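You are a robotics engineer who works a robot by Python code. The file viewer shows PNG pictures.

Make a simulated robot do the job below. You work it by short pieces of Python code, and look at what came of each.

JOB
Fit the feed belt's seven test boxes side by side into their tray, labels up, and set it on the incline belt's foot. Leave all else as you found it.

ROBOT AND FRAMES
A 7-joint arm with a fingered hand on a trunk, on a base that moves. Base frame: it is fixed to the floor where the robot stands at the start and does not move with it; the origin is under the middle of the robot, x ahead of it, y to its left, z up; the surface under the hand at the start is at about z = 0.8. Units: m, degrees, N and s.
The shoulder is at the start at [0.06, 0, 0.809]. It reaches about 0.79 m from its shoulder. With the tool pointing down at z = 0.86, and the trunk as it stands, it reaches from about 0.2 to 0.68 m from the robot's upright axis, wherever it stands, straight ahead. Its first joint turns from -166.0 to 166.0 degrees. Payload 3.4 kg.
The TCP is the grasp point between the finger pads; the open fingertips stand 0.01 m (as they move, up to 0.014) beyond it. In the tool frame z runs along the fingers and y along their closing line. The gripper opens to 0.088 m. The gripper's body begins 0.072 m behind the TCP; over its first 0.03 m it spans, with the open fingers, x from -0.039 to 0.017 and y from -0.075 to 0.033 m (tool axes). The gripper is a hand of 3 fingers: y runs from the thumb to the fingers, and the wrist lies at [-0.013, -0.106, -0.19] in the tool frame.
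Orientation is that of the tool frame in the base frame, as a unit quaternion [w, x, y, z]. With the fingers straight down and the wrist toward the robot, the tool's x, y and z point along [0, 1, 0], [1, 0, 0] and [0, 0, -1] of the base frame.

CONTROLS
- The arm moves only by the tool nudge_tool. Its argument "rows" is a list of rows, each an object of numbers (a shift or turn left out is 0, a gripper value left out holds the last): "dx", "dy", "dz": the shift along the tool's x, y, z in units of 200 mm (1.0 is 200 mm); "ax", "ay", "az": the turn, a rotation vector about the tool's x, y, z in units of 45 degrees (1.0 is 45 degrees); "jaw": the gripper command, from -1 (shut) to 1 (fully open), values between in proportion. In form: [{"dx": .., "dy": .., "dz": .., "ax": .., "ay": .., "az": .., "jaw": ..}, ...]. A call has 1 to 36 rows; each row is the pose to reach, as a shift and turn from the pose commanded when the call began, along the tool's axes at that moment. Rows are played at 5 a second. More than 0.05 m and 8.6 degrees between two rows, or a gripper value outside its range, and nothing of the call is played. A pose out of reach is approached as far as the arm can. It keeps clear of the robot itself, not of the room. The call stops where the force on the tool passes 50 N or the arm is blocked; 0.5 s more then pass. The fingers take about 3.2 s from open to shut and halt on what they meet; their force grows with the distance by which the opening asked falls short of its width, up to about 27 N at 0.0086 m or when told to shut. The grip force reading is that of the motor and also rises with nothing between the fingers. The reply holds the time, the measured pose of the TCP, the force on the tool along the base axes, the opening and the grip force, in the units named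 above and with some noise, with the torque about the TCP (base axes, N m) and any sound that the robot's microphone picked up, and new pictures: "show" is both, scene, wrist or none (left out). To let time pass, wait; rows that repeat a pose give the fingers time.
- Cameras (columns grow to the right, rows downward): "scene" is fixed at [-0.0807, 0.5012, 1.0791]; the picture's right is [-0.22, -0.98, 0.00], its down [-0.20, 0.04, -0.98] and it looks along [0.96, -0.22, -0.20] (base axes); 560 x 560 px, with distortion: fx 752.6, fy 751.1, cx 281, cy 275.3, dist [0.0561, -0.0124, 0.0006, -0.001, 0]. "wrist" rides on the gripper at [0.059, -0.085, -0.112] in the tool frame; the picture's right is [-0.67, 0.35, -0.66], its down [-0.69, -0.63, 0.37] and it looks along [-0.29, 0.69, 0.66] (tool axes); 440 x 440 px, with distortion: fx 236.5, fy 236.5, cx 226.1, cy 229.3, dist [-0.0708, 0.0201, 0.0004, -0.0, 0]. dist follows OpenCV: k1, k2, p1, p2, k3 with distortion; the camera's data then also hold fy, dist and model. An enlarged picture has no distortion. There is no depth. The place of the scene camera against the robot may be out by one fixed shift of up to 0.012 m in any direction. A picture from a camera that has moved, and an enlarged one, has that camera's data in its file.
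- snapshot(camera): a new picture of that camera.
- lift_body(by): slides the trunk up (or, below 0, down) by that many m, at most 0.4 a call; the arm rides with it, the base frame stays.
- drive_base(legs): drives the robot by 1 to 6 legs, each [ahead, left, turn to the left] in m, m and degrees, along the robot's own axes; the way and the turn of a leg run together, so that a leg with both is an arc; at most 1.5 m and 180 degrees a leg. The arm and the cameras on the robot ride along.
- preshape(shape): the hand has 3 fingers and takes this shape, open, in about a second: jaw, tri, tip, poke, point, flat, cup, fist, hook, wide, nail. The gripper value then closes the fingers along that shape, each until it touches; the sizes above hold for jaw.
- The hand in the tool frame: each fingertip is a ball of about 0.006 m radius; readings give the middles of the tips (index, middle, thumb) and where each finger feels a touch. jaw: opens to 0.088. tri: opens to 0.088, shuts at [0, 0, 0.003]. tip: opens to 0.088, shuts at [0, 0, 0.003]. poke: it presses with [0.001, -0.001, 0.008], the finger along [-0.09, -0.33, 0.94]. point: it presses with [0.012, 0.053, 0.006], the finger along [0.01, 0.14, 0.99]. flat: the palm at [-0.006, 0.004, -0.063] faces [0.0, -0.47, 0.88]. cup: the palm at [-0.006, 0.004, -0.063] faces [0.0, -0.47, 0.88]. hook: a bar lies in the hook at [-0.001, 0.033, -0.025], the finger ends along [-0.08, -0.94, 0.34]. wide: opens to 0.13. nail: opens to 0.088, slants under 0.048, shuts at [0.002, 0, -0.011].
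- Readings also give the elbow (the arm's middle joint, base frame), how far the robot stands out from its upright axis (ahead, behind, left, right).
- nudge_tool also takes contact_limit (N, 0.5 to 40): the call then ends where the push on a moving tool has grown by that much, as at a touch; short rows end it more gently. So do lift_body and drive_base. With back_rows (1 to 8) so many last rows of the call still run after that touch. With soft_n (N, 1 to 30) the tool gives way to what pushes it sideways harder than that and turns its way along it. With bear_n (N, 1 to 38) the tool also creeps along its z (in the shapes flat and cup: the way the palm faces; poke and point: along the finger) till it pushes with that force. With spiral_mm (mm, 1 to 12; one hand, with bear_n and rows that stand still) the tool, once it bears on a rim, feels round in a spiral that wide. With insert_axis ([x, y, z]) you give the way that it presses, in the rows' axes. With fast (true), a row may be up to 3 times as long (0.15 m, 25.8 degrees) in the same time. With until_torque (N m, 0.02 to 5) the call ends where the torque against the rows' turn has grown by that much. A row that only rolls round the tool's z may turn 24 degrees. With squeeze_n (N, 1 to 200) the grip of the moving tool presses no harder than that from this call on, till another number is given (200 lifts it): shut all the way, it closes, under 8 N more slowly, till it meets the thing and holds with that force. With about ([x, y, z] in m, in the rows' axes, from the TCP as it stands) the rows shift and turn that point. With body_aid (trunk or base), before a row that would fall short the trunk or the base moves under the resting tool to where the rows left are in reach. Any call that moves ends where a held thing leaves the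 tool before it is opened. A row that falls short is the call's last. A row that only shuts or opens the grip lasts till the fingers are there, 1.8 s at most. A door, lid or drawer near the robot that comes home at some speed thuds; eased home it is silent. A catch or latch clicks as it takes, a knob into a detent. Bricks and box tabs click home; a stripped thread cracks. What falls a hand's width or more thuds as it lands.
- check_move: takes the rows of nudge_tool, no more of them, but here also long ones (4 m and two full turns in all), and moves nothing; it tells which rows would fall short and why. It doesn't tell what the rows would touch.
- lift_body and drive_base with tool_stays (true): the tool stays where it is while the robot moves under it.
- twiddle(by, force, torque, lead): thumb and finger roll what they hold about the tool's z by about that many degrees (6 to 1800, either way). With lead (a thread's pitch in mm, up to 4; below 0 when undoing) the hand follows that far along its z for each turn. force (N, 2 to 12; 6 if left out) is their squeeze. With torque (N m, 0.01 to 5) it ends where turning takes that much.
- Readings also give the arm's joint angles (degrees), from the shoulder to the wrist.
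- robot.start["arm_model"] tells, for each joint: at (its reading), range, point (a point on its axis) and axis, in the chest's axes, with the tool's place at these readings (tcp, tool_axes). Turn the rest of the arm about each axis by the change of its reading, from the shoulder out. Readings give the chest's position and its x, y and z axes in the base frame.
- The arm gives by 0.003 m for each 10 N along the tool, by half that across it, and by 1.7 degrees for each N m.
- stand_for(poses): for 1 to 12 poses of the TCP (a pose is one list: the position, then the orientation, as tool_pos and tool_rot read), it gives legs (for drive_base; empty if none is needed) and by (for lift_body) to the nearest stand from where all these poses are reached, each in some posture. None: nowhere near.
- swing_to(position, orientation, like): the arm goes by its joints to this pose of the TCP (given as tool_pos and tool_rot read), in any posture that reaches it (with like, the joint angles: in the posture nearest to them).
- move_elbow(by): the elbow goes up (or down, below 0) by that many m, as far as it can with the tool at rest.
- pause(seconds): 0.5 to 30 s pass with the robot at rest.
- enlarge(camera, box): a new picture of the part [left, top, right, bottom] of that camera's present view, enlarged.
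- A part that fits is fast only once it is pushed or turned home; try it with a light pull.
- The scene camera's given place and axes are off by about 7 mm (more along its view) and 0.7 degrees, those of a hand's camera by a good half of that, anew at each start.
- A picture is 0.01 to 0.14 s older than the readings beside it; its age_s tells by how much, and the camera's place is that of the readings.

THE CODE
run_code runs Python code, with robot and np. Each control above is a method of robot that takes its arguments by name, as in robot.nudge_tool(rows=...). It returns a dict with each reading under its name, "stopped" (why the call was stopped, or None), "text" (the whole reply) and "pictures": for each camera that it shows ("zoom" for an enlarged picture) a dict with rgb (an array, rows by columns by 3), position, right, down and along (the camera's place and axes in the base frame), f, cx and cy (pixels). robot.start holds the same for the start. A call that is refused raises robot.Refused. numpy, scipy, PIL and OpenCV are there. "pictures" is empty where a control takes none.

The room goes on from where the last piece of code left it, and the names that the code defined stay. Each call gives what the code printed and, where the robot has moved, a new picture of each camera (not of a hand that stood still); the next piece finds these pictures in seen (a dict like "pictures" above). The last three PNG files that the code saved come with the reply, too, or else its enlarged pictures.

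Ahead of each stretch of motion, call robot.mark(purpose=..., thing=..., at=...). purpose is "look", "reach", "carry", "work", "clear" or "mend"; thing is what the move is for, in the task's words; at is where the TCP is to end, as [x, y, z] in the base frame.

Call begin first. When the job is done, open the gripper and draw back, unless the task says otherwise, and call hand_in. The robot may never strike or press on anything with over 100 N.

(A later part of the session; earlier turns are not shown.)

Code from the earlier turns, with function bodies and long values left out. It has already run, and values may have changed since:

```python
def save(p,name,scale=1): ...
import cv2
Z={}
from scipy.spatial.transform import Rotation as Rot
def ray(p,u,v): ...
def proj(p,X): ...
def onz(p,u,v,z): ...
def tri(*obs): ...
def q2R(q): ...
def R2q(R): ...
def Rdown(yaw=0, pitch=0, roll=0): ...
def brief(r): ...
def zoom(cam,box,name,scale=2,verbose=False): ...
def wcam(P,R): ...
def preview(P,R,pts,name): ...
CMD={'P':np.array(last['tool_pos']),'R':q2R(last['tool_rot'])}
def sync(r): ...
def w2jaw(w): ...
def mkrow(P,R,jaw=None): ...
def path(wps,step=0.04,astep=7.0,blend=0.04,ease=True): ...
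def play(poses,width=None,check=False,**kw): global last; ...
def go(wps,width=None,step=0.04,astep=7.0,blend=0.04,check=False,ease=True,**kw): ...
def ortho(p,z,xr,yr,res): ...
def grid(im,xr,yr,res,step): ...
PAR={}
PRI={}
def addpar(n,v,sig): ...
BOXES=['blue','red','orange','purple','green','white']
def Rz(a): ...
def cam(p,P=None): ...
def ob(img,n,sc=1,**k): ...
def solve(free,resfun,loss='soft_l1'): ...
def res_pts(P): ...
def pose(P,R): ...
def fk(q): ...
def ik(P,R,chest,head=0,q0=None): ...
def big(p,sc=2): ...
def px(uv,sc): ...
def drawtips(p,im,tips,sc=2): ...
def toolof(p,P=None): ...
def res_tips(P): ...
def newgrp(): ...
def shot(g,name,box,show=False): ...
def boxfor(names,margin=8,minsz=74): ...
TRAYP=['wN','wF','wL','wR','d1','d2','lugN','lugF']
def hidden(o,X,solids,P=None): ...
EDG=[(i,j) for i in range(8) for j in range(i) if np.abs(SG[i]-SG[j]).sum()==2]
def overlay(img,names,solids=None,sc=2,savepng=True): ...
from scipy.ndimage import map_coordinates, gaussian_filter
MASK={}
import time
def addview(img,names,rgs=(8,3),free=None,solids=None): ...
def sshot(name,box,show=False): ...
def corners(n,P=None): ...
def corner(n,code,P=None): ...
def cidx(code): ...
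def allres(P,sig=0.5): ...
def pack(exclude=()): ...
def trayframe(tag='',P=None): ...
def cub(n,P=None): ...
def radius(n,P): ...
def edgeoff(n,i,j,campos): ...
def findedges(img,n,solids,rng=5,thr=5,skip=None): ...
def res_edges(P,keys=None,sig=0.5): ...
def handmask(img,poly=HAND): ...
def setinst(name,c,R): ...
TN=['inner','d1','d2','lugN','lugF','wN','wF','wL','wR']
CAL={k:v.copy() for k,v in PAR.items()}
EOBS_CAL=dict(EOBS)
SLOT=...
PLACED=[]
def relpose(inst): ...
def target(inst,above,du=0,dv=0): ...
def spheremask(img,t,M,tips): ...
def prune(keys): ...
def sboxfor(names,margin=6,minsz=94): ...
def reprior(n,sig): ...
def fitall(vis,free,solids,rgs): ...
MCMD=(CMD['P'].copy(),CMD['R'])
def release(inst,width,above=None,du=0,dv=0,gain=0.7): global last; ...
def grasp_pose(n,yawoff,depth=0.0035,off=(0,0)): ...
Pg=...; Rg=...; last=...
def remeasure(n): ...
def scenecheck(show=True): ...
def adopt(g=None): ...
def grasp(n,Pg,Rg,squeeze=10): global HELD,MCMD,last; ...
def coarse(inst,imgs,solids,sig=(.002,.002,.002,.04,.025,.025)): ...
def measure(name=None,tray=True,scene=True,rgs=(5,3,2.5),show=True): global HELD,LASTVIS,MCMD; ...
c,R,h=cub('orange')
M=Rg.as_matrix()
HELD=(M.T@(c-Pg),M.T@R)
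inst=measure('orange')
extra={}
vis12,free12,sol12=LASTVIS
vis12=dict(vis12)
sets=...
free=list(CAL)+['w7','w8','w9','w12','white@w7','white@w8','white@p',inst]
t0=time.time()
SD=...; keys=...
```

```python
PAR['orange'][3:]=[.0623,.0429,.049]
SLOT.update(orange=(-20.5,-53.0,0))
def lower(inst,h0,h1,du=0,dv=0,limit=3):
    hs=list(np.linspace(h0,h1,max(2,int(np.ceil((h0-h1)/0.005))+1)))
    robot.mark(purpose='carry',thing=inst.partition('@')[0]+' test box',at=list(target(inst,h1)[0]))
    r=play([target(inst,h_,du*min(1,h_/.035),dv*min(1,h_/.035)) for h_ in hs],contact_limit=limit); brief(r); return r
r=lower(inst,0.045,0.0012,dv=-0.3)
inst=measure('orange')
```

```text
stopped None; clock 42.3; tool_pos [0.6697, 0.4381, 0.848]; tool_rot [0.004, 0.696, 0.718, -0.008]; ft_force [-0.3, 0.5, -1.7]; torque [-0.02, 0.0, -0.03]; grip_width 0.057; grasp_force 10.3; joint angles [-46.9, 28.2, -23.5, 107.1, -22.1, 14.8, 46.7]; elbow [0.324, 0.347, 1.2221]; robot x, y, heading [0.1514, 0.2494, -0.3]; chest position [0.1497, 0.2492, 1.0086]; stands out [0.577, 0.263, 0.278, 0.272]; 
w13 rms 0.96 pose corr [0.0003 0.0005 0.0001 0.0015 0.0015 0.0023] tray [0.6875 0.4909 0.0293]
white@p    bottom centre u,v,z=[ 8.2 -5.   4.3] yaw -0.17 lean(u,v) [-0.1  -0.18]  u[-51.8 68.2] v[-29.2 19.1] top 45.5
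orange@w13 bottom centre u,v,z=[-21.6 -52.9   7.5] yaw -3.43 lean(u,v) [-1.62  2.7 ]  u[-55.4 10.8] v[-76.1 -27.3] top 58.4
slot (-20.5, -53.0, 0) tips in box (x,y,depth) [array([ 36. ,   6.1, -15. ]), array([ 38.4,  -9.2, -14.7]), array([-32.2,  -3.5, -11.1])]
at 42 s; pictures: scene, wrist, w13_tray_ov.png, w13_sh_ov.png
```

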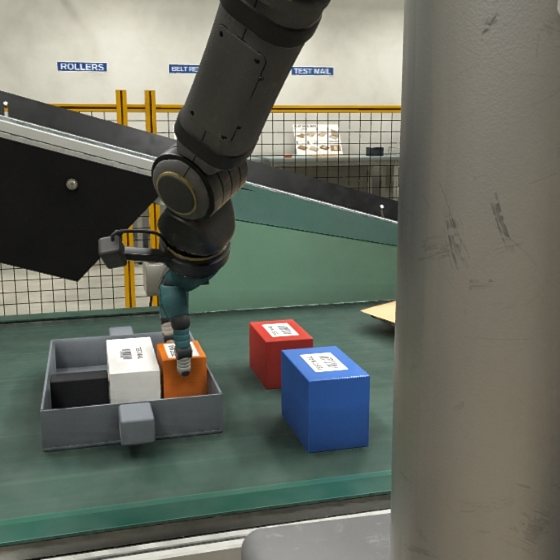

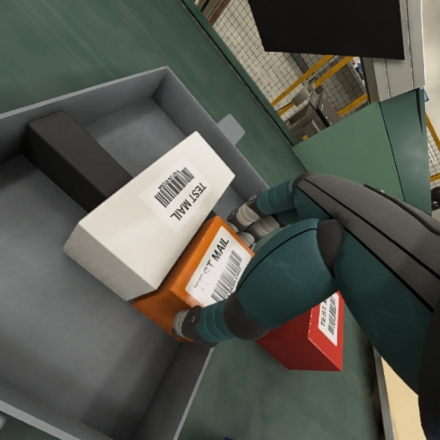

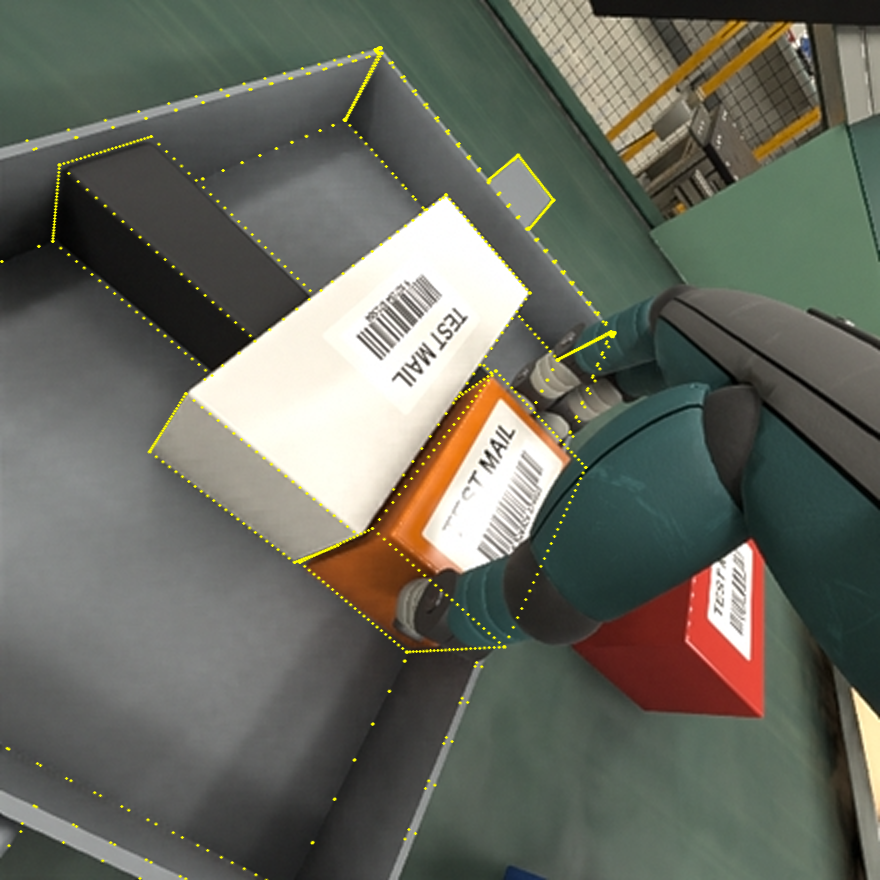

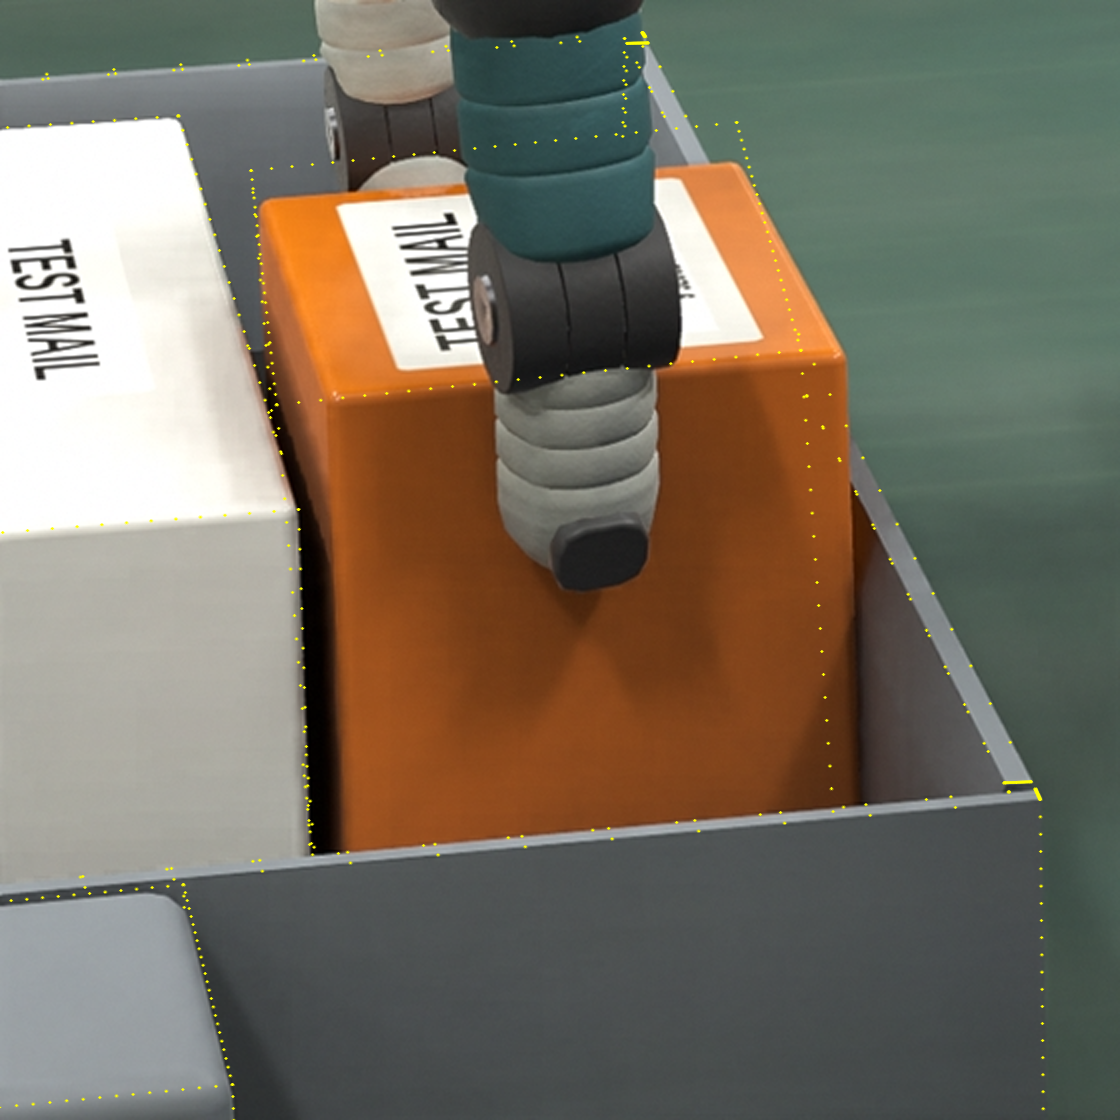

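```python
import inspect
_coarse_src=None
def coarse(inst,imgs,solids,sig=(.0012,.0012,.0012,.02,.012,.012)):
    if not COARSE[0]: reprior(inst,[.0015,.0015,.0015,.015,.015,.015]); return
    rs=np.random.RandomState(0); data=[]; c,R,h=cub(inst); C=corners(inst); v0=PAR[inst].copy(); sig=np.array(sig)
    for img in imgs:
        cm=cam(Z[img]); I=np.asarray(Z[img]['rgb']).astype(float); n=I.shape[0]; Ls=[]; Ns=[]
        for i,j in EDG:
            X=C[i]+np.linspace(.1,.9,12)[:,None]*(C[j]-C[i]); X=X[~hidden(cm['position'],X,solids)]
            a,b=proj(cm,C[[i,j]]); t=(b-a)/np.linalg.norm(b-a)
            for x_ in X:
                uv=proj(cm,x_)[0]
                if uv.min()>5 and uv.max()<n-6 and not MASK[img][int(uv[1]),int(uv[0])]: Ls.append(R.T@(x_-c)); Ns.append([-t[1],t[0]])
        if Ls:
            ppm=cm['f']/((c-cm['position'])@cm['along'])/1000
            # own-colour likeness, so that only this box's outline counts
            hsv=cv2.cvtColor(I.astype('uint8'),cv2.COLOR_RGB2HSV).astype(float); dh=np.abs((hsv[...,0]-HUE[inst.partition('@')[0]]+90)%180-90)
            J=(np.clip((10-dh)/4,0,1)*np.clip((hsv[...,1]-70)/40,0,1)*np.clip((hsv[...,2]-15)/15,0,1))[...,None]
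            data.append((cm,np.array(Ls),np.array(Ns),[(gaussian_filter(J,(s_*ppm,s_*ppm,0),(0,1,0))*s_*ppm*2.5,gaussian_filter(J,(s_*ppm,s_*ppm,0),(1,0,0))*s_*ppm*2.5) for s_ in(1.5,.7,.35)],n))
    def score(v,lv):
        Rv=Rz(v[3])@cv2.Rodrigues(np.array([v[4],v[5],0.]))[0]; tot=-0.4*np.square((v-v0)/sig).sum()
        for cm,L,N,G,n in data:
            uv=np.clip(np.round(proj(cm,v[:3]+L@Rv.T)),0,n-1).astype(int); gx,gy=G[lv]
            tot+=np.linalg.norm(gx[uv[:,1],uv[:,0]]*N[:,:1]+gy[uv[:,1],uv[:,0]]*N[:,1:],axis=1).sum()
        return tot
    mu=v0.copy(); cov=np.diag(np.square(sig))
    for it in range(12):
        S_=rs.multivariate_normal(mu,cov,250); sc=np.array([score(v,it//4) for v in S_]); E=S_[np.argsort(-sc)[:30]]
        cov=0.75*(E-mu).T@(E-mu)/len(E)+0.15*cov; mu=E.mean(0)
    PAR[inst]=mu; reprior(inst,[.0015,.0015,.0015,.02,.02,.02])
COARSE=[False]; HUE={}
for n,img in dict(blue='s_boxes',red='s_boxes',orange='s_boxes',purple='w2_purple',green='w2_green',yellow='w6_yellow').items():
    c,R,h=cub(n); uv=proj(cam(Z[img]),c+R@(h*[.85,.85,1]))[0].astype(int); HUE[n]=int(cv2.cvtColor(np.asarray(Z[img]['rgb']).astype('uint8'),cv2.COLOR_RGB2HSV)[uv[1],uv[0],0])
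print(HUE)
t,M=toolof(Z['w12_held']); c,R,h=cub('orange@w12'); HELD=(M.T@(c-t),M.T@R)
inst=measure('orange')
```

```text
{'blue': 109, 'red': 3, 'orange': 16, 'purple': 140, 'green': 62, 'yellow': 23}
w14 rms 0.81 pose corr [0.0003 0.0006 0.0001 0.0012 0.0012 0.0024] tray [0.6875 0.4909 0.0293]
white@p    bottom centre u,v,z=[ 8.2 -5.   4.3] yaw -0.17 lean(u,v) [-0.1  -0.17]  u[-51.9 68.2] v[-29.2 19.1] top 45.5
orange@w14 bottom centre u,v,z=[-21.  -53.    5.3] yaw -0.06 lean(u,v) [ 0.3  -0.06]  u[-52.2 10.4] v[-74.5 -31.5] top 54.5
slot (-20.5, -53.0, 0) tips in box (x,y,depth) [array([ 34.5,   5.7, -11.8]), array([ 36. ,  -9.7, -10.7]), array([-34.2,   0.3, -10. ])]
at 42 s; pictures: w14_tray_ov.png, w14_sh_ov.png
```

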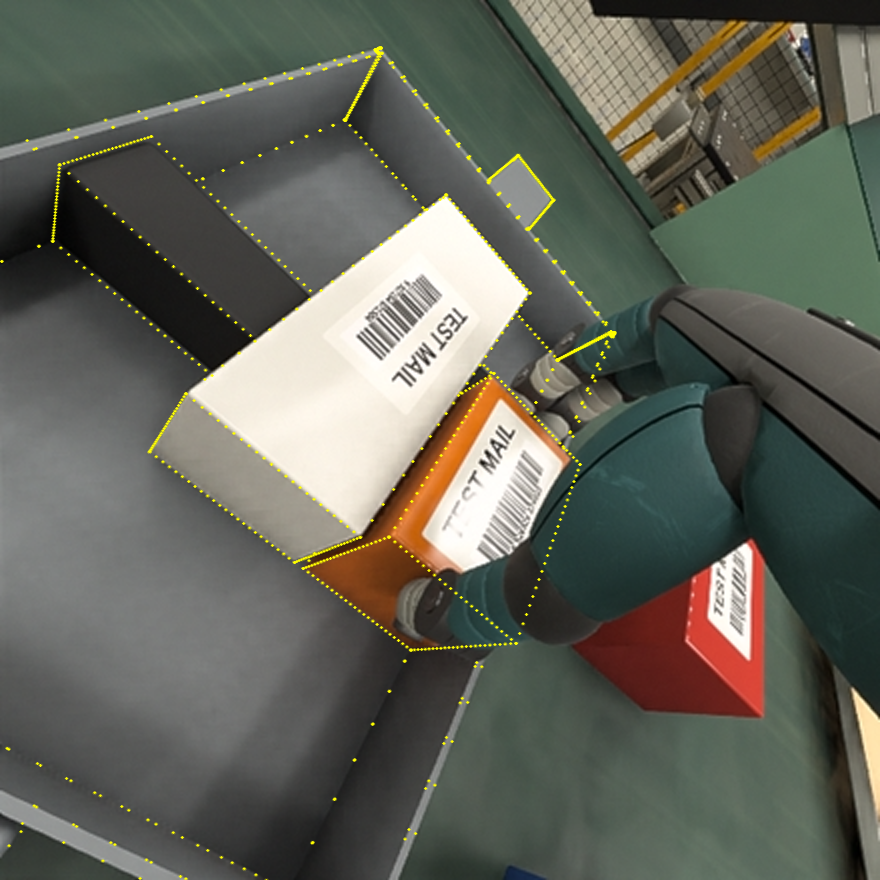

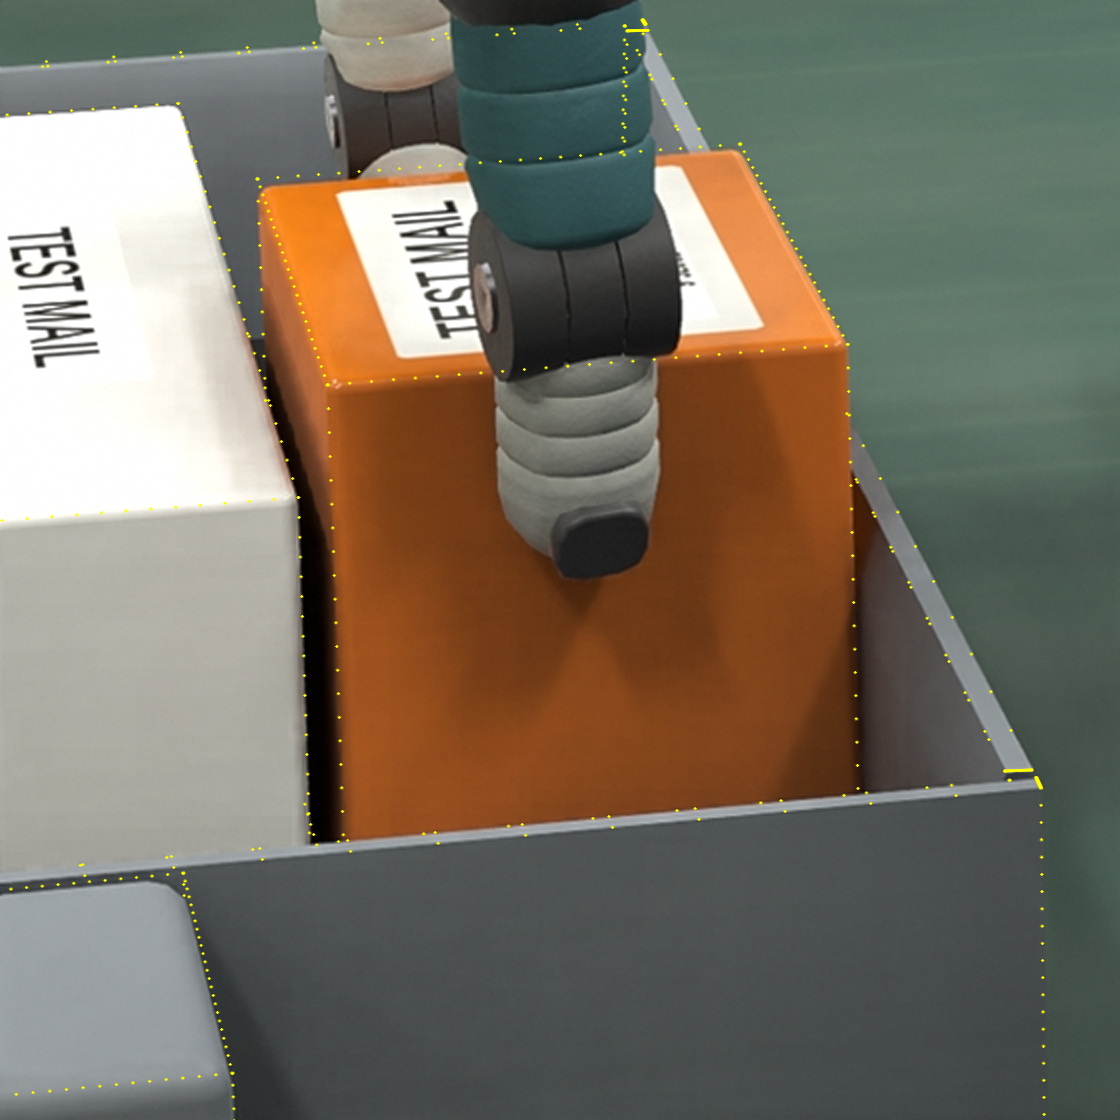

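```python
def travel(wps,w0,w1,**kw):
    global last
    ps=path(wps,**kw)
    rows=[mkrow(P,R,w2jaw(w0 if i<2 else w1)) for i,(P,R) in enumerate(ps)]
    ck=robot.check_move(rows=rows)['text']
    if 'every row is in reach' not in ck: print(ck); raise RuntimeError('reach')
    r=robot.nudge_tool(rows=rows); last=r; CMD['P'],CMD['R']=ps[-1]; brief(r)
    if r['stopped']: sync(r); raise RuntimeError(r['text'])
    return r
def drive(legs):
    global last
    r=robot.drive_base(legs=legs); last=r; sync(r); brief(r)
    if r['stopped']: raise RuntimeError(r['text'])
    return r
r=release(inst,0.073,above=0.0007)
assert r['grasp_force']<2 and not r['stopped']
Pg,Rg=grasp_pose('green',0,0.003,(0,0.003))
robot.mark(purpose='reach',thing='green test box',at=list(Pg))
travel([(CMD['P']+[0,0,.09],CMD['R']),([.60,.13,.96],Rg),(Pg+[0,.15,.075],Rg)],0.073,0.056,step=0.045)
drive([[0,-0.15,0]])
e=remeasure('green'); scenecheck(False)
```

```text
released None 0.0734 0.0 [0.5, -0.3, -0.1] None []
stopped None; clock 48.1; tool_pos [0.5374, -0.1693, 0.9143]; tool_rot [-0.003, 0.697, 0.717, 0.004]; ft_force [0.0, 0.7, 0.1]; torque [-0.01, 0.0, 0.0]; grip_width 0.0566; grasp_force 0.1; joint angles [34.0, 46.8, -46.4, 74.6, 72.6, 72.2, -95.0]; elbow [0.3677, 0.1098, 1.1716]; robot x, y, heading [0.1513, 0.2495, -0.3]; chest position [0.1495, 0.2476, 1.0094]; stands out [0.447, 0.263, 0.276, 0.472]; 
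stopped None; clock 49.7; tool_pos [0.5383, -0.3187, 0.9128]; tool_rot [-0.003, 0.697, 0.717, 0.004]; ft_force [-0.4, 0.3, -0.5]; torque [0.0, 0.04, 0.0]; grip_width 0.0566; grasp_force 0.1; joint angles [33.9, 46.7, -46.4, 74.7, 72.7, 72.1, -95.0]; elbow [0.3703, -0.0383, 1.1714]; robot x, y, heading [0.1499, 0.1027, -0.3]; chest position [0.1494, 0.0968, 1.0083]; stands out [0.447, 0.265, 0.276, 0.472]; 
w15 [ 0.0013  0.0007  0.0002  0.0019 -0.0031 -0.0008] tcp-cmd [-0.0008  0.0007  0.0013] rot err [-0.11 -0.14 -0.02] tips [array([34.9,  7. , 64.2]), array([35.1, -7.9, 63.8]), array([-33.6,   1.3,  64.3])]
0.6130518888224299 [0.6876 0.4909 0.0294]
white@p    bottom centre u,v,z=[ 5.1 -4.8  5.1] yaw -0.27 lean(u,v) [-0.14 -0.19]  u[-55.0 65.2] v[-29.1 19.4] top 46.3
orange@p   bottom centre u,v,z=[-20.9 -53.1   4.3] yaw 0.03 lean(u,v) [-0.19 -0.15]  u[-52.3 10.2] v[-74.7 -31.7] top 53.5
at 50 s; pictures: scene, wrist, w15_pre_ov.png
```

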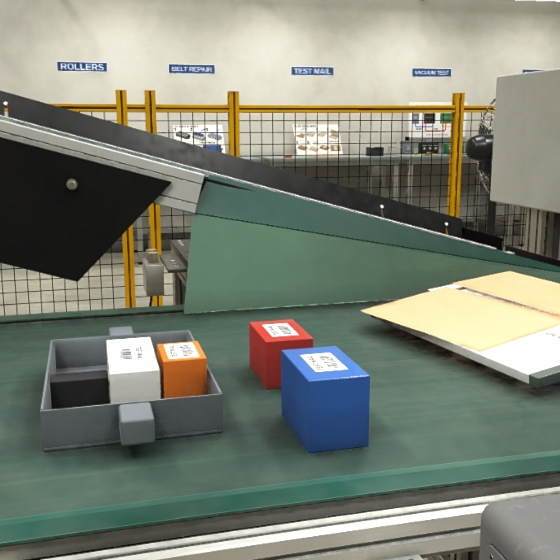

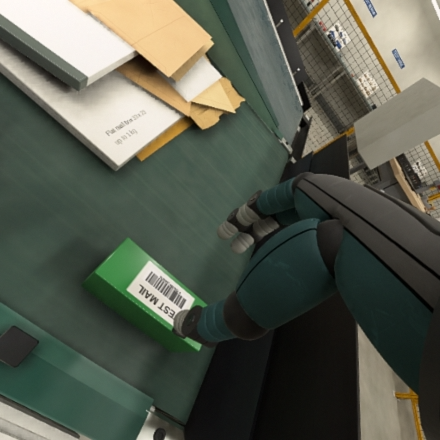

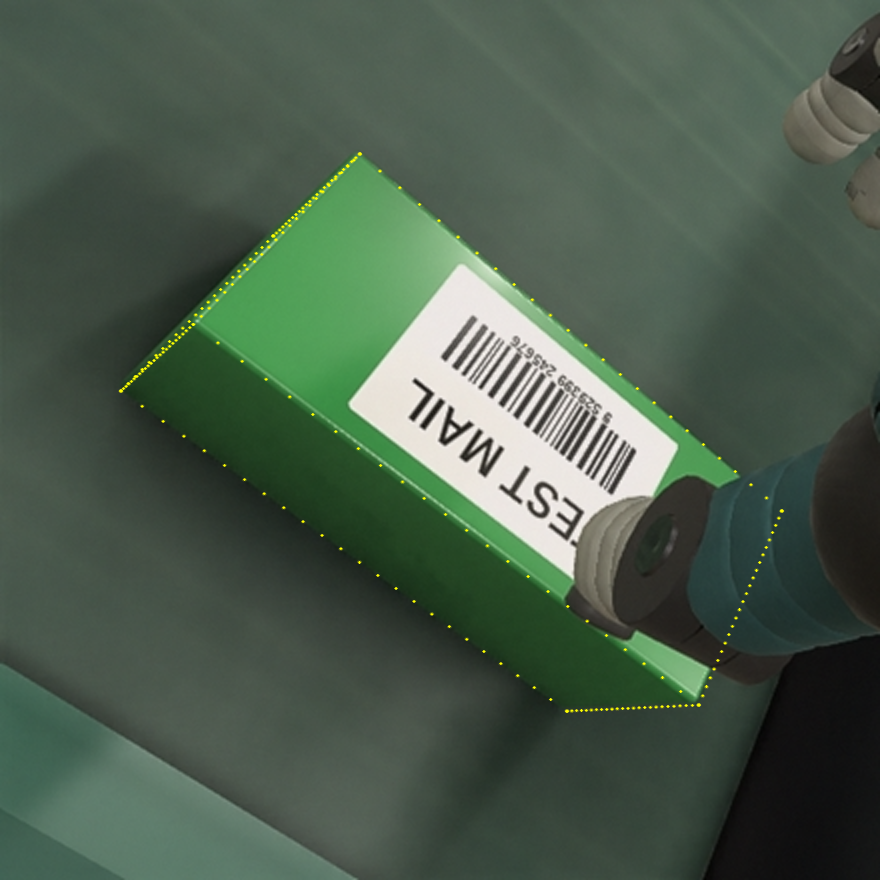

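```python
adopt()
assert grasp('green',Pg,Rg,12)
P1,R1=target('green@g',0.048)
robot.mark(purpose='carry',thing='green test box',at=list(target('green@g',0.003)[0]))
wps=[(Pg+[0,0.005,.10],Rg),([.62,0.0,.97],R1),(np.r_[P1[0],P1[1]-.16,.935],R1)]
assert 'every row' in go(wps,step=0.042,check=True)['text']
r=go(wps,step=0.042); brief(r); assert not r['stopped']
drive([[0,0.16,0]])
r=go([(P1,R1)],step=0.03); brief(r)
COARSE[0]=True; inst=measure('green'); COARSE[0]=False
```

```text
grasp None 0.0316 12.0 [[0.0055, 0.0156, 0.003], [-0.0097, 0.0169, 0.0029], [0.0008, -0.0211, 0.0033]] [0.2, 0.06, 0.35]
every row is in reach
fingertips at the last pose, as now bent (base frame): [[0.799, 0.368, 0.931], [0.799, 0.353, 0.931], [0.754, 0.361, 0.931]]
stopped None; clock 58.1; tool_pos [0.7782, 0.3631, 0.9335]; tool_rot [-0.001, 0.696, 0.718, 0.001]; ft_force [0.4, 0.0, -0.8]; torque [-0.02, 0.03, -0.01]; grip_width 0.0304; grasp_force 12.2; joint angles [-47.2, 52.9, -39.5, 55.4, 19.7, 44.9, 18.8]; elbow [0.3799, 0.2463, 1.1454]; robot x, y, heading [0.1498, 0.1028, -0.3]; chest position [0.1491, 0.0995, 1.0102]; stands out [0.68, 0.265, 0.339, 0.268]; 
stopped None; clock 59.8; tool_pos [0.7804, 0.5241, 0.9337]; tool_rot [-0.001, 0.696, 0.718, 0.001]; ft_force [0.6, -0.7, -0.8]; torque [-0.01, -0.02, 0.02]; grip_width 0.0308; grasp_force 12.5; joint angles [-47.3, 52.8, -39.4, 55.5, 19.7, 44.8, 18.7]; elbow [0.3761, 0.4069, 1.1428]; robot x, y, heading [0.1505, 0.2596, -0.0]; chest position [0.15, 0.2623, 1.0088]; stands out [0.68, 0.266, 0.339, 0.267]; 
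stopped None; clock 60.9; tool_pos [0.779, 0.5208, 0.895]; tool_rot [-0.001, 0.696, 0.718, 0.001]; ft_force [1.3, 0.3, -0.7]; torque [0.01, 0.0, 0.01]; grip_width 0.0308; grasp_force 12.3; joint angles [-48.0, 54.2, -38.2, 60.7, 20.0, 38.6, 18.7]; elbow [0.3778, 0.4148, 1.14]; robot x, y, heading [0.1505, 0.2594, -0.0]; chest position [0.15, 0.262, 1.0088]; stands out [0.678, 0.266, 0.337, 0.267]; 
w17 rms 0.96 pose corr [-0.0015  0.0003 -0.0002 -0.0017 -0.008   0.0019] tray [0.6875 0.4908 0.0287]
white@p    bottom centre u,v,z=[ 6.2 -4.8  4.8] yaw -0.20 lean(u,v) [-0.12 -0.07]  u[-53.9 66.2] v[-29.0 19.3] top 46.0
orange@p   bottom centre u,v,z=[-20.9 -53.2   3.9] yaw 0.06 lean(u,v) [ 0.18 -0.1 ]  u[-52.1 10.4] v[-74.8 -31.7] top 53.1
green@w17  bottom centre u,v,z=[86.5 25.6 52.4] yaw -0.80 lean(u,v) [-0.39 -0.39]  u[66.6 106.0] v[-26.4 77.2] top 98.1
slot (91.25, 23.8, 0) tips in box (x,y,depth) [array([23.3,  8.1, -5.8]), array([23.8, -7. , -7.1]), array([-21.7,   2.1,  -6.3])]
at 61 s; pictures: scene, wrist, w17_tray_ov.png, w17_sh_ov.png
```

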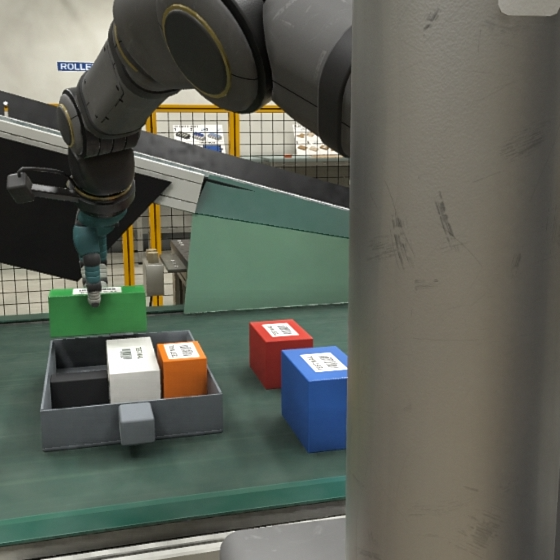

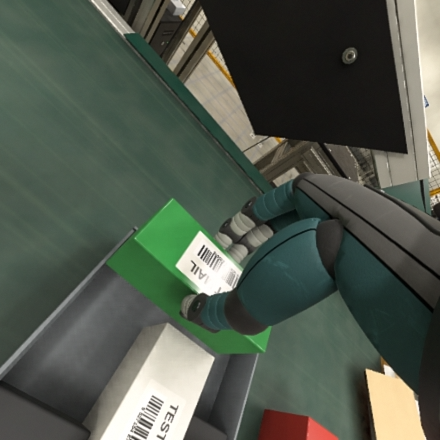

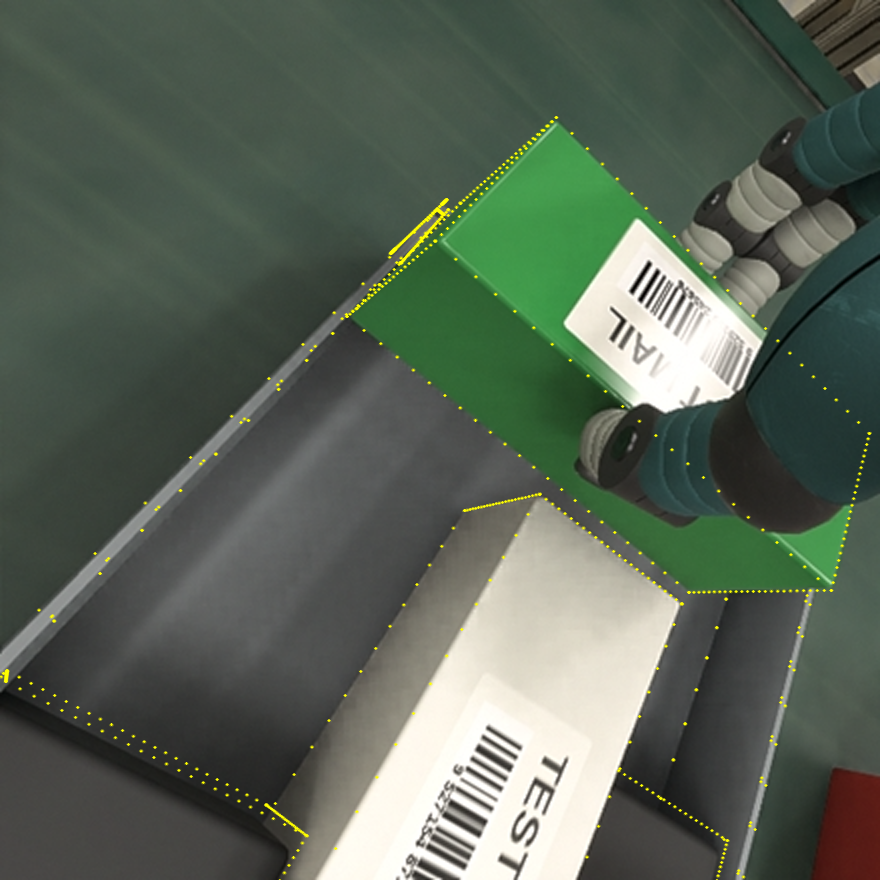

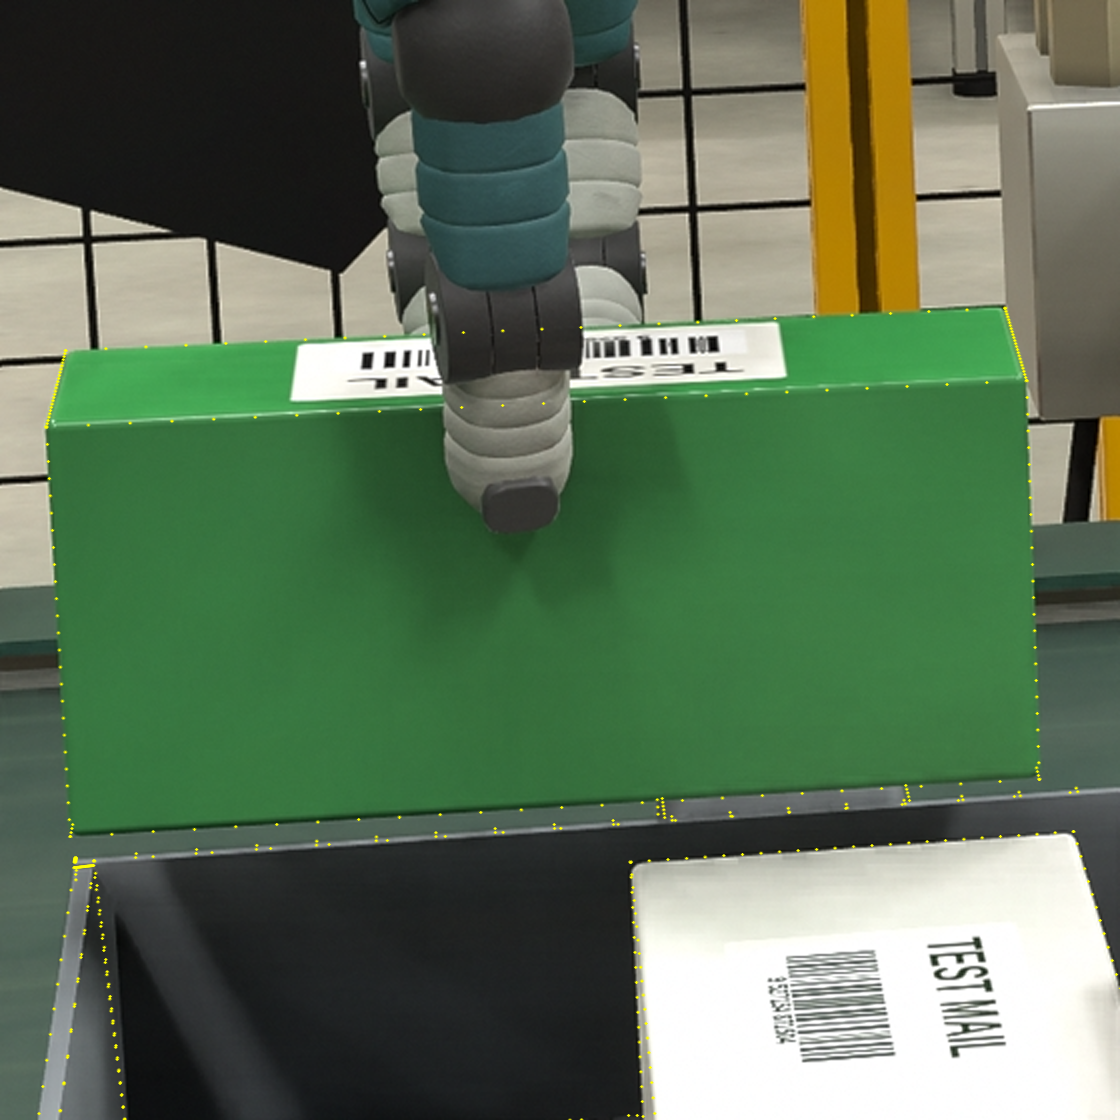

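```python
FLOOR=0.0043
def setplaced(n,u,v,yaw):
    o,Rt_=trayframe(); c,R,h=cub(n+'@p'); a=np.arctan2(R[1,0],R[0,0])-PAR['tray'][2]; a=np.round(a/(np.pi/2))*np.pi/2+np.radians(yaw)
    setinst(n+'@p',o+Rt_@[u/1000,v/1000,FLOOR+h[2]],Rt_@Rz(a))
KNOWN=dict(white=(8.3,-4.9,-0.18))
def measure(name=None,scene=True,rgs=(6,4,2.5),show=True):
    global HELD,MCMD,LASTVIS
    g=newgrp(); vis={}; free=[g,'tray']; inst=None; shown=[]; reprior(g,[.001]*3+[.003]*3)
    t,M=np.array(last['tool_pos']),q2R(last['tool_rot']).as_matrix()
    rest=[b for b in BOXES if b!=name and b+'@p' not in PLACED]
    objs=TN+PLACED; solids=TRAYP+PLACED+rest
    reprior('tray',[.002,.002,.02])
    for n in PLACED:
        b=n[:-2]; PAR[n][4:]=0; PAR[n][2]=PAR['zb'][0]+FLOOR+cub(n)[2][2]
        if b in KNOWN: setplaced(b,*KNOWN[b])
        reprior(n,[.00015 if b in KNOWN else .002,.002,.0003,.015,.002,.002]); free.append(n)
    if name:
        inst=name+'@'+g; setinst(inst,t+M@HELD[0],M@HELD[1]); free.append(inst); objs=objs+[inst]; solids=solids+[inst]
        i_=shot(g,'held',boxfor([inst],25)); handmask(i_); vis[i_]=objs
    i_=shot(g,'tray',boxfor(['outer']+PLACED)); handmask(i_); vis[i_]=objs+[b for b in rest if b in('red','blue','yellow')]; shown.append(i_)
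    for k,bx in (('qa',[0,220,220,440]),('qb',[160,230,370,440]),('qc',[0,10,220,230])):
        i_=shot(g,k,bx); handmask(i_); vis[i_]=objs+[b for b in rest if b in('red','blue','yellow')]
    if scene:
        bxs=[('s1',[35,300,155,420]),('s2',[110,300,230,420])]
        if inst and sboxfor([inst]): bxs.append(('sh',sboxfor([inst])))
        for k,bx in bxs: i_=sshot(g+'_'+k,bx); spheremask(i_,t,M,last['fingertips']); vis[i_]=[o for o in objs if o!='white@p']; shown.append(i_)
    if inst: coarse(inst,[i_ for i_ in vis if i_.endswith(('_held','_sh'))],solids)
    sd,rms=fitall(vis,free,solids,rgs); LASTVIS=(vis,free,solids)
    print(g,'rms %.2f'%rms,'pose corr',PAR[g],'tray',PAR['tray'])
    for n in PLACED: relpose(n)
    if inst:
        t,M=toolof(Z[g+'_held']); c,R,h=cub(inst); HELD=(M.T@(c-t),M.T@R); MCMD=(CMD['P'].copy(),CMD['R']); relpose(inst)
        print('slot',SLOT[name],'tips in box (x,y,depth)',[((R.T@(t+M@np.array(f)-c)-[0,0,h[2]])*1000).round(1) for f in last['fingertips']])
    if show:
        for i_ in ([shown[0],shown[-1]] if inst else shown): overlay(i_,vis[i_],solids)
    return inst
inst=measure('green'); overlay(inst.split('@')[1]+'_qb',TN+PLACED+['red',inst],LASTVIS[2]);
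```

```text
w18 rms 1.10 pose corr [-0.0013  0.0006 -0.0001 -0.0021 -0.0135  0.0084] tray [0.6876 0.4908 0.0287]
white@p    bottom centre u,v,z=[ 7.4 -5.1  4.1] yaw -0.40 lean(u,v) [0.05 0.06]  u[-52.7 67.6] v[-29.4 19.3] top 45.2
orange@p   bottom centre u,v,z=[-22.6 -52.9   4.8] yaw 0.02 lean(u,v) [-0.08 -0.09]  u[-53.9 8.5] v[-74.5 -31.5] top 53.9
green@w18  bottom centre u,v,z=[86.8 25.7 52.3] yaw -0.43 lean(u,v) [-0.46 -0.48]  u[67.2 106.0] v[-26.2 77.2] top 98.1
slot (91.25, 23.8, 0) tips in box (x,y,depth) [array([23.1,  8.3, -5.5]), array([23.7, -6.8, -6.9]), array([-21.9,   2.4,  -6.2])]
at 61 s; pictures: w18_tray_ov.png, w18_sh_ov.png, w18_qb_ov.png
```

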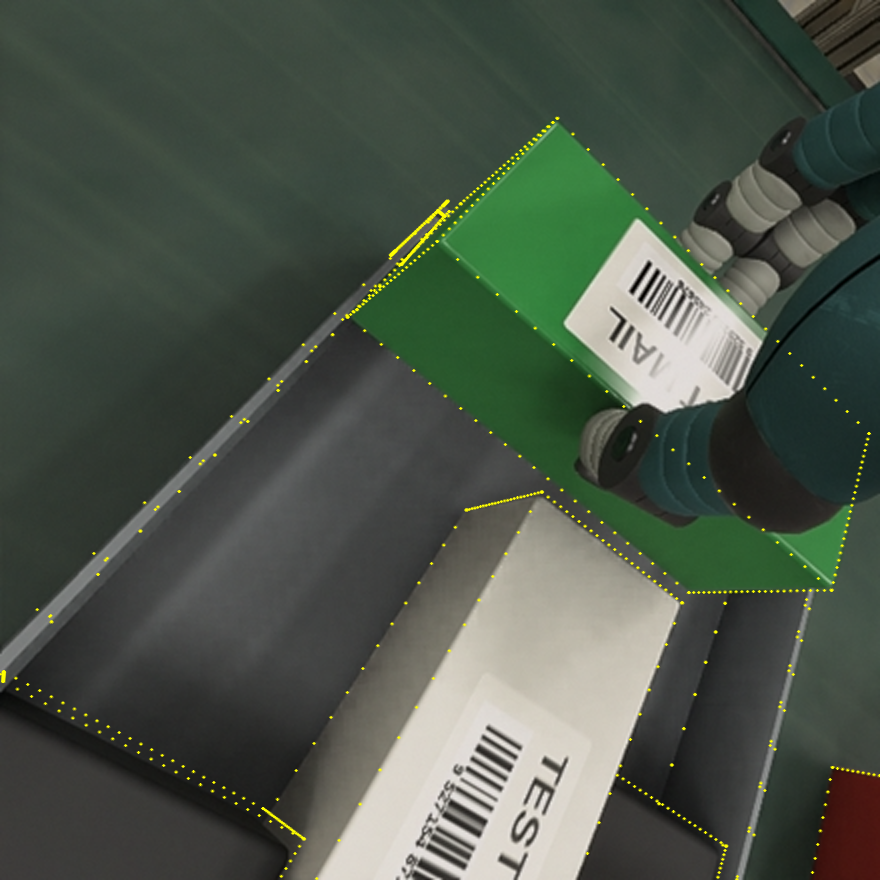

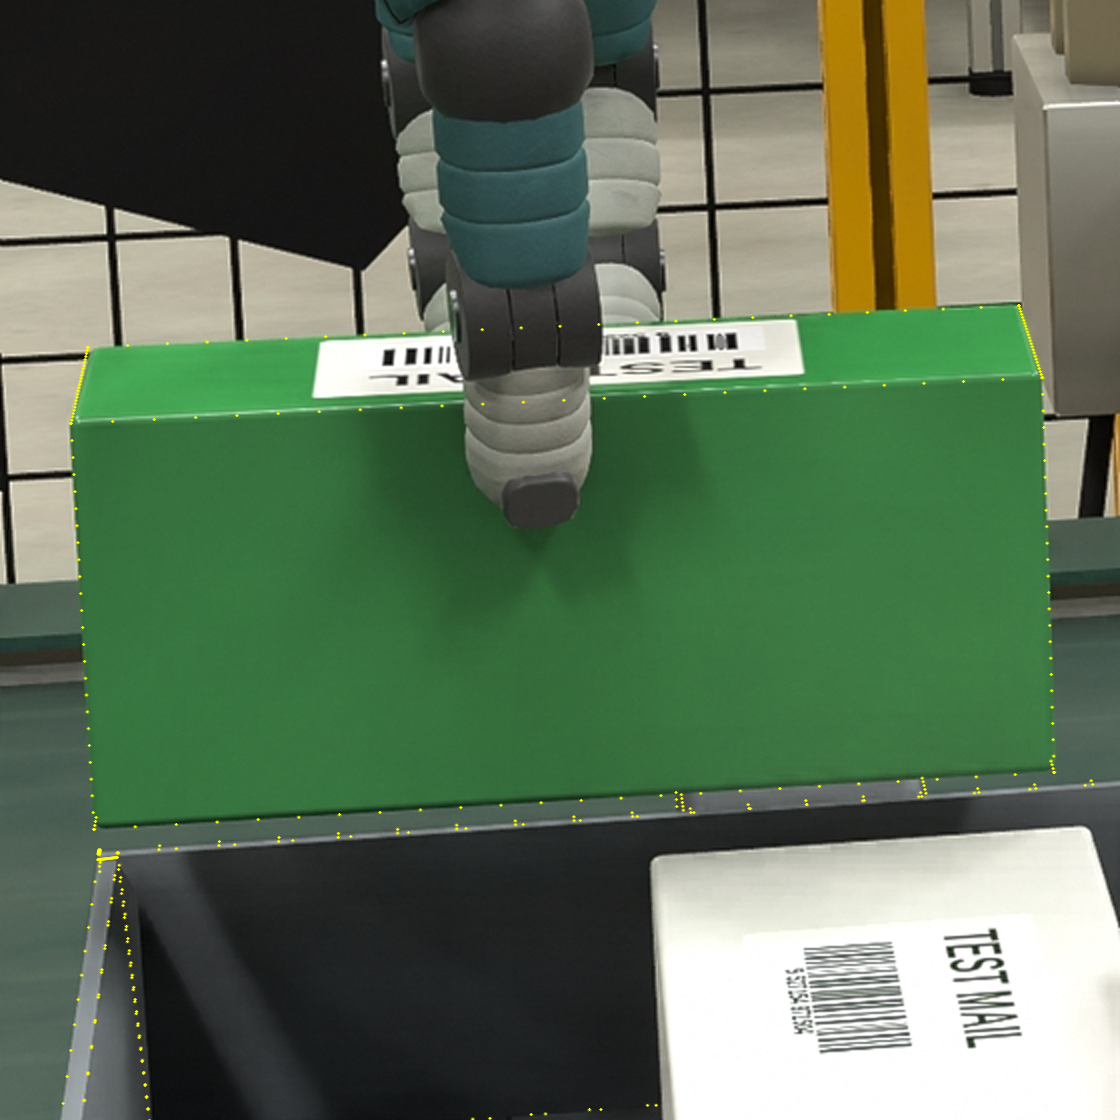

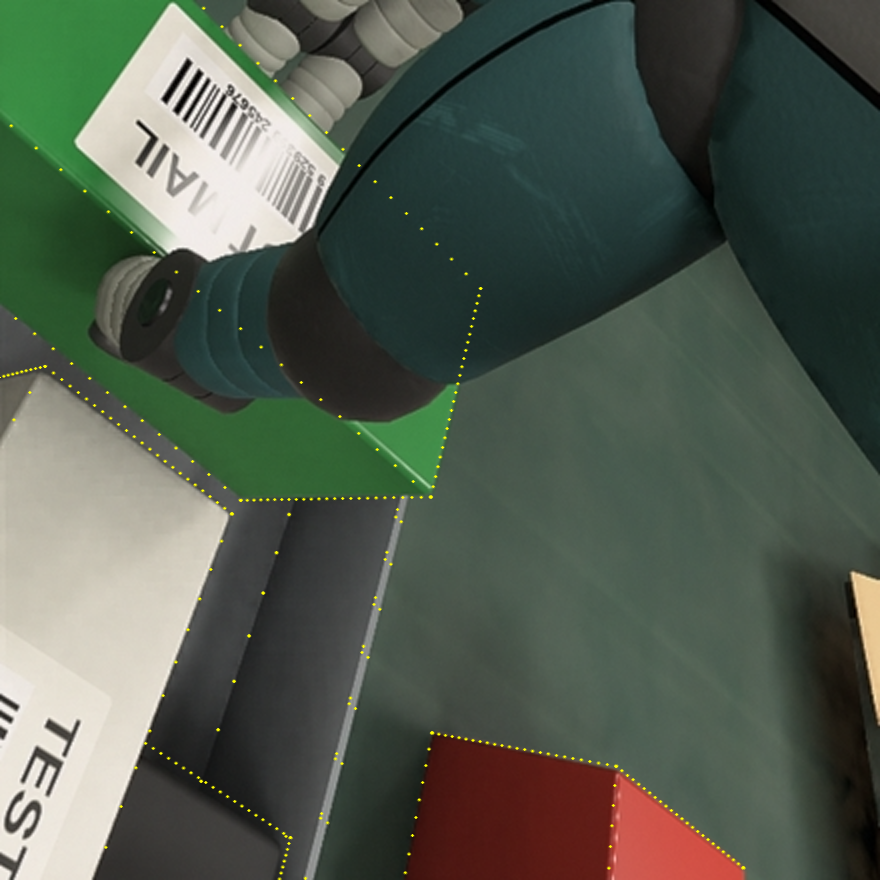

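```python
DIM0={b:PAR[b].copy() for b in BOXES}
def refit(inst,rgs=(6,4,2.5)):
    global HELD,MCMD
    vis,free,solids=LASTVIS; g=free[0]; PAR[g]=np.zeros(6); dims=[]
    for n in PLACED+([inst] if inst else []):
        b=n.partition('@')[0]; PRI[b]=(DIM0[b].copy(),np.array([1,1,1,.0003,.0003,.0003])); dims.append((b,[3,4,5]))
    for b in KNOWN: setplaced(b,*KNOWN[b])
    stat={i_:[n for n in ns if n!=inst] for i_,ns in vis.items()}
    fitall({i_:ns for i_,ns in stat.items() if Z[i_]['cam']=='wrist'},[g],solids,(8,5))
    sd,rms=fitall(stat,[f for f in free if f!=inst]+dims[:len(PLACED)],solids,(4,2.5))
    print(g,'static rms %.2f'%rms,'pose corr',PAR[g],'tray',PAR['tray'])
    if inst:
        t,M=toolof(Z[g+'_held']); setinst(inst,t+M@HELD[0],M@HELD[1]); coarse(inst,[i_ for i_ in vis if i_.endswith(('_held','_sh'))],solids)
        sd,rms=fitall({i_:[inst] for i_ in vis if i_.endswith(('_held','_sh'))},[inst,dims[-1]],solids,rgs)
        print('held rms %.2f'%rms,'dims',PAR[dims[-1][0]][3:],sd[inst])
    for n in PLACED: relpose(n)
    if inst:
        t,M=toolof(Z[g+'_held']); c,R,h=cub(inst); HELD=(M.T@(c-t),M.T@R); MCMD=(CMD['P'].copy(),CMD['R']); relpose(inst)
        print('slot',SLOT[inst.partition('@')[0]],'tips in box (x,y,depth)',[((R.T@(t+M@np.array(f)-c)-[0,0,h[2]])*1000).round(1) for f in last['fingertips']])
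def measure(name=None,show=True):
    global LASTVIS
    g=newgrp(); vis={}; free=[g,'tray']; inst=None; shown=[]; reprior(g,[.001]*3+[.0025]*3)
    t,M=np.array(last['tool_pos']),q2R(last['tool_rot']).as_matrix()
    rest=[b for b in BOXES if b!=name and b+'@p' not in PLACED]
    objs=TN+PLACED; solids=TRAYP+PLACED+rest; anchors=[b for b in rest if b in('red','blue','yellow')]
    reprior('tray',[.002,.002,.02])
    for n in PLACED:
        b=n[:-2]; PAR[n][4:]=0; PAR[n][2]=PAR['zb'][0]+FLOOR+cub(n)[2][2]
        if b in KNOWN: setplaced(b,*KNOWN[b])
        reprior(n,[.0003 if b in KNOWN else .001,.002,.0003,.015,.002,.002]); free.append(n)
    if name:
        inst=name+'@'+g; setinst(inst,t+M@HELD[0],M@HELD[1]); free.append(inst); objs=objs+[inst]; solids=solids+[inst]
        i_=shot(g,'held',boxfor([inst],25)); handmask(i_); vis[i_]=objs
    i_=shot(g,'tray',boxfor(['outer']+PLACED)); handmask(i_); vis[i_]=objs+anchors; shown.append(i_)
    for k,bx in (('qa',[0,220,220,440]),('qb',[160,230,370,440]),('qc',[0,10,220,230])):
        i_=shot(g,k,bx); handmask(i_); vis[i_]=objs+anchors
    bxs=[('s1',[35,300,155,420]),('s2',[110,300,230,420])]
    if inst and sboxfor([inst]): bxs.append(('sh',sboxfor([inst])))
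    for k,bx in bxs: i_=sshot(g+'_'+k,bx); spheremask(i_,t,M,last['fingertips']); vis[i_]=objs; shown.append(i_)
    LASTVIS=(vis,free,solids); refit(inst)
    if show:
        for i_ in ([shown[0],shown[-1]] if inst else shown): overlay(i_,vis[i_],solids)
    return inst
inst=measure('green')
```

```text
w19 static rms 0.95 pose corr [ 0.0015  0.0006 -0.0004 -0.0023  0.0014 -0.0011] tray [0.6875 0.4908 0.0287]
held rms 0.86 dims [0.0375 0.1033 0.0458] [0.0001 0.     0.     0.0012 0.001  0.0019]
white@p    bottom centre u,v,z=[ 8.5 -5.   4.2] yaw -0.27 lean(u,v) [-0.13  0.07]  u[-51.7 68.7] v[-29.4 19.4] top 45.3
orange@p   bottom centre u,v,z=[-22.  -53.    4.5] yaw -0.11 lean(u,v) [-0.06 -0.09]  u[-53.3 9.3] v[-74.7 -31.4] top 53.7
green@w19  bottom centre u,v,z=[89.4 25.4 51.4] yaw -1.00 lean(u,v) [-0.02 -0.29]  u[69.7 109.0] v[-26.8 77.4] top 97.4
slot (91.25, 23.8, 0) tips in box (x,y,depth) [array([23.1,  8.3, -5.6]), array([23.6, -6.8, -7. ]), array([-21.9,   2.3,  -6. ])]
at 61 s; pictures: w19_tray_ov.png, w19_sh_ov.png
```

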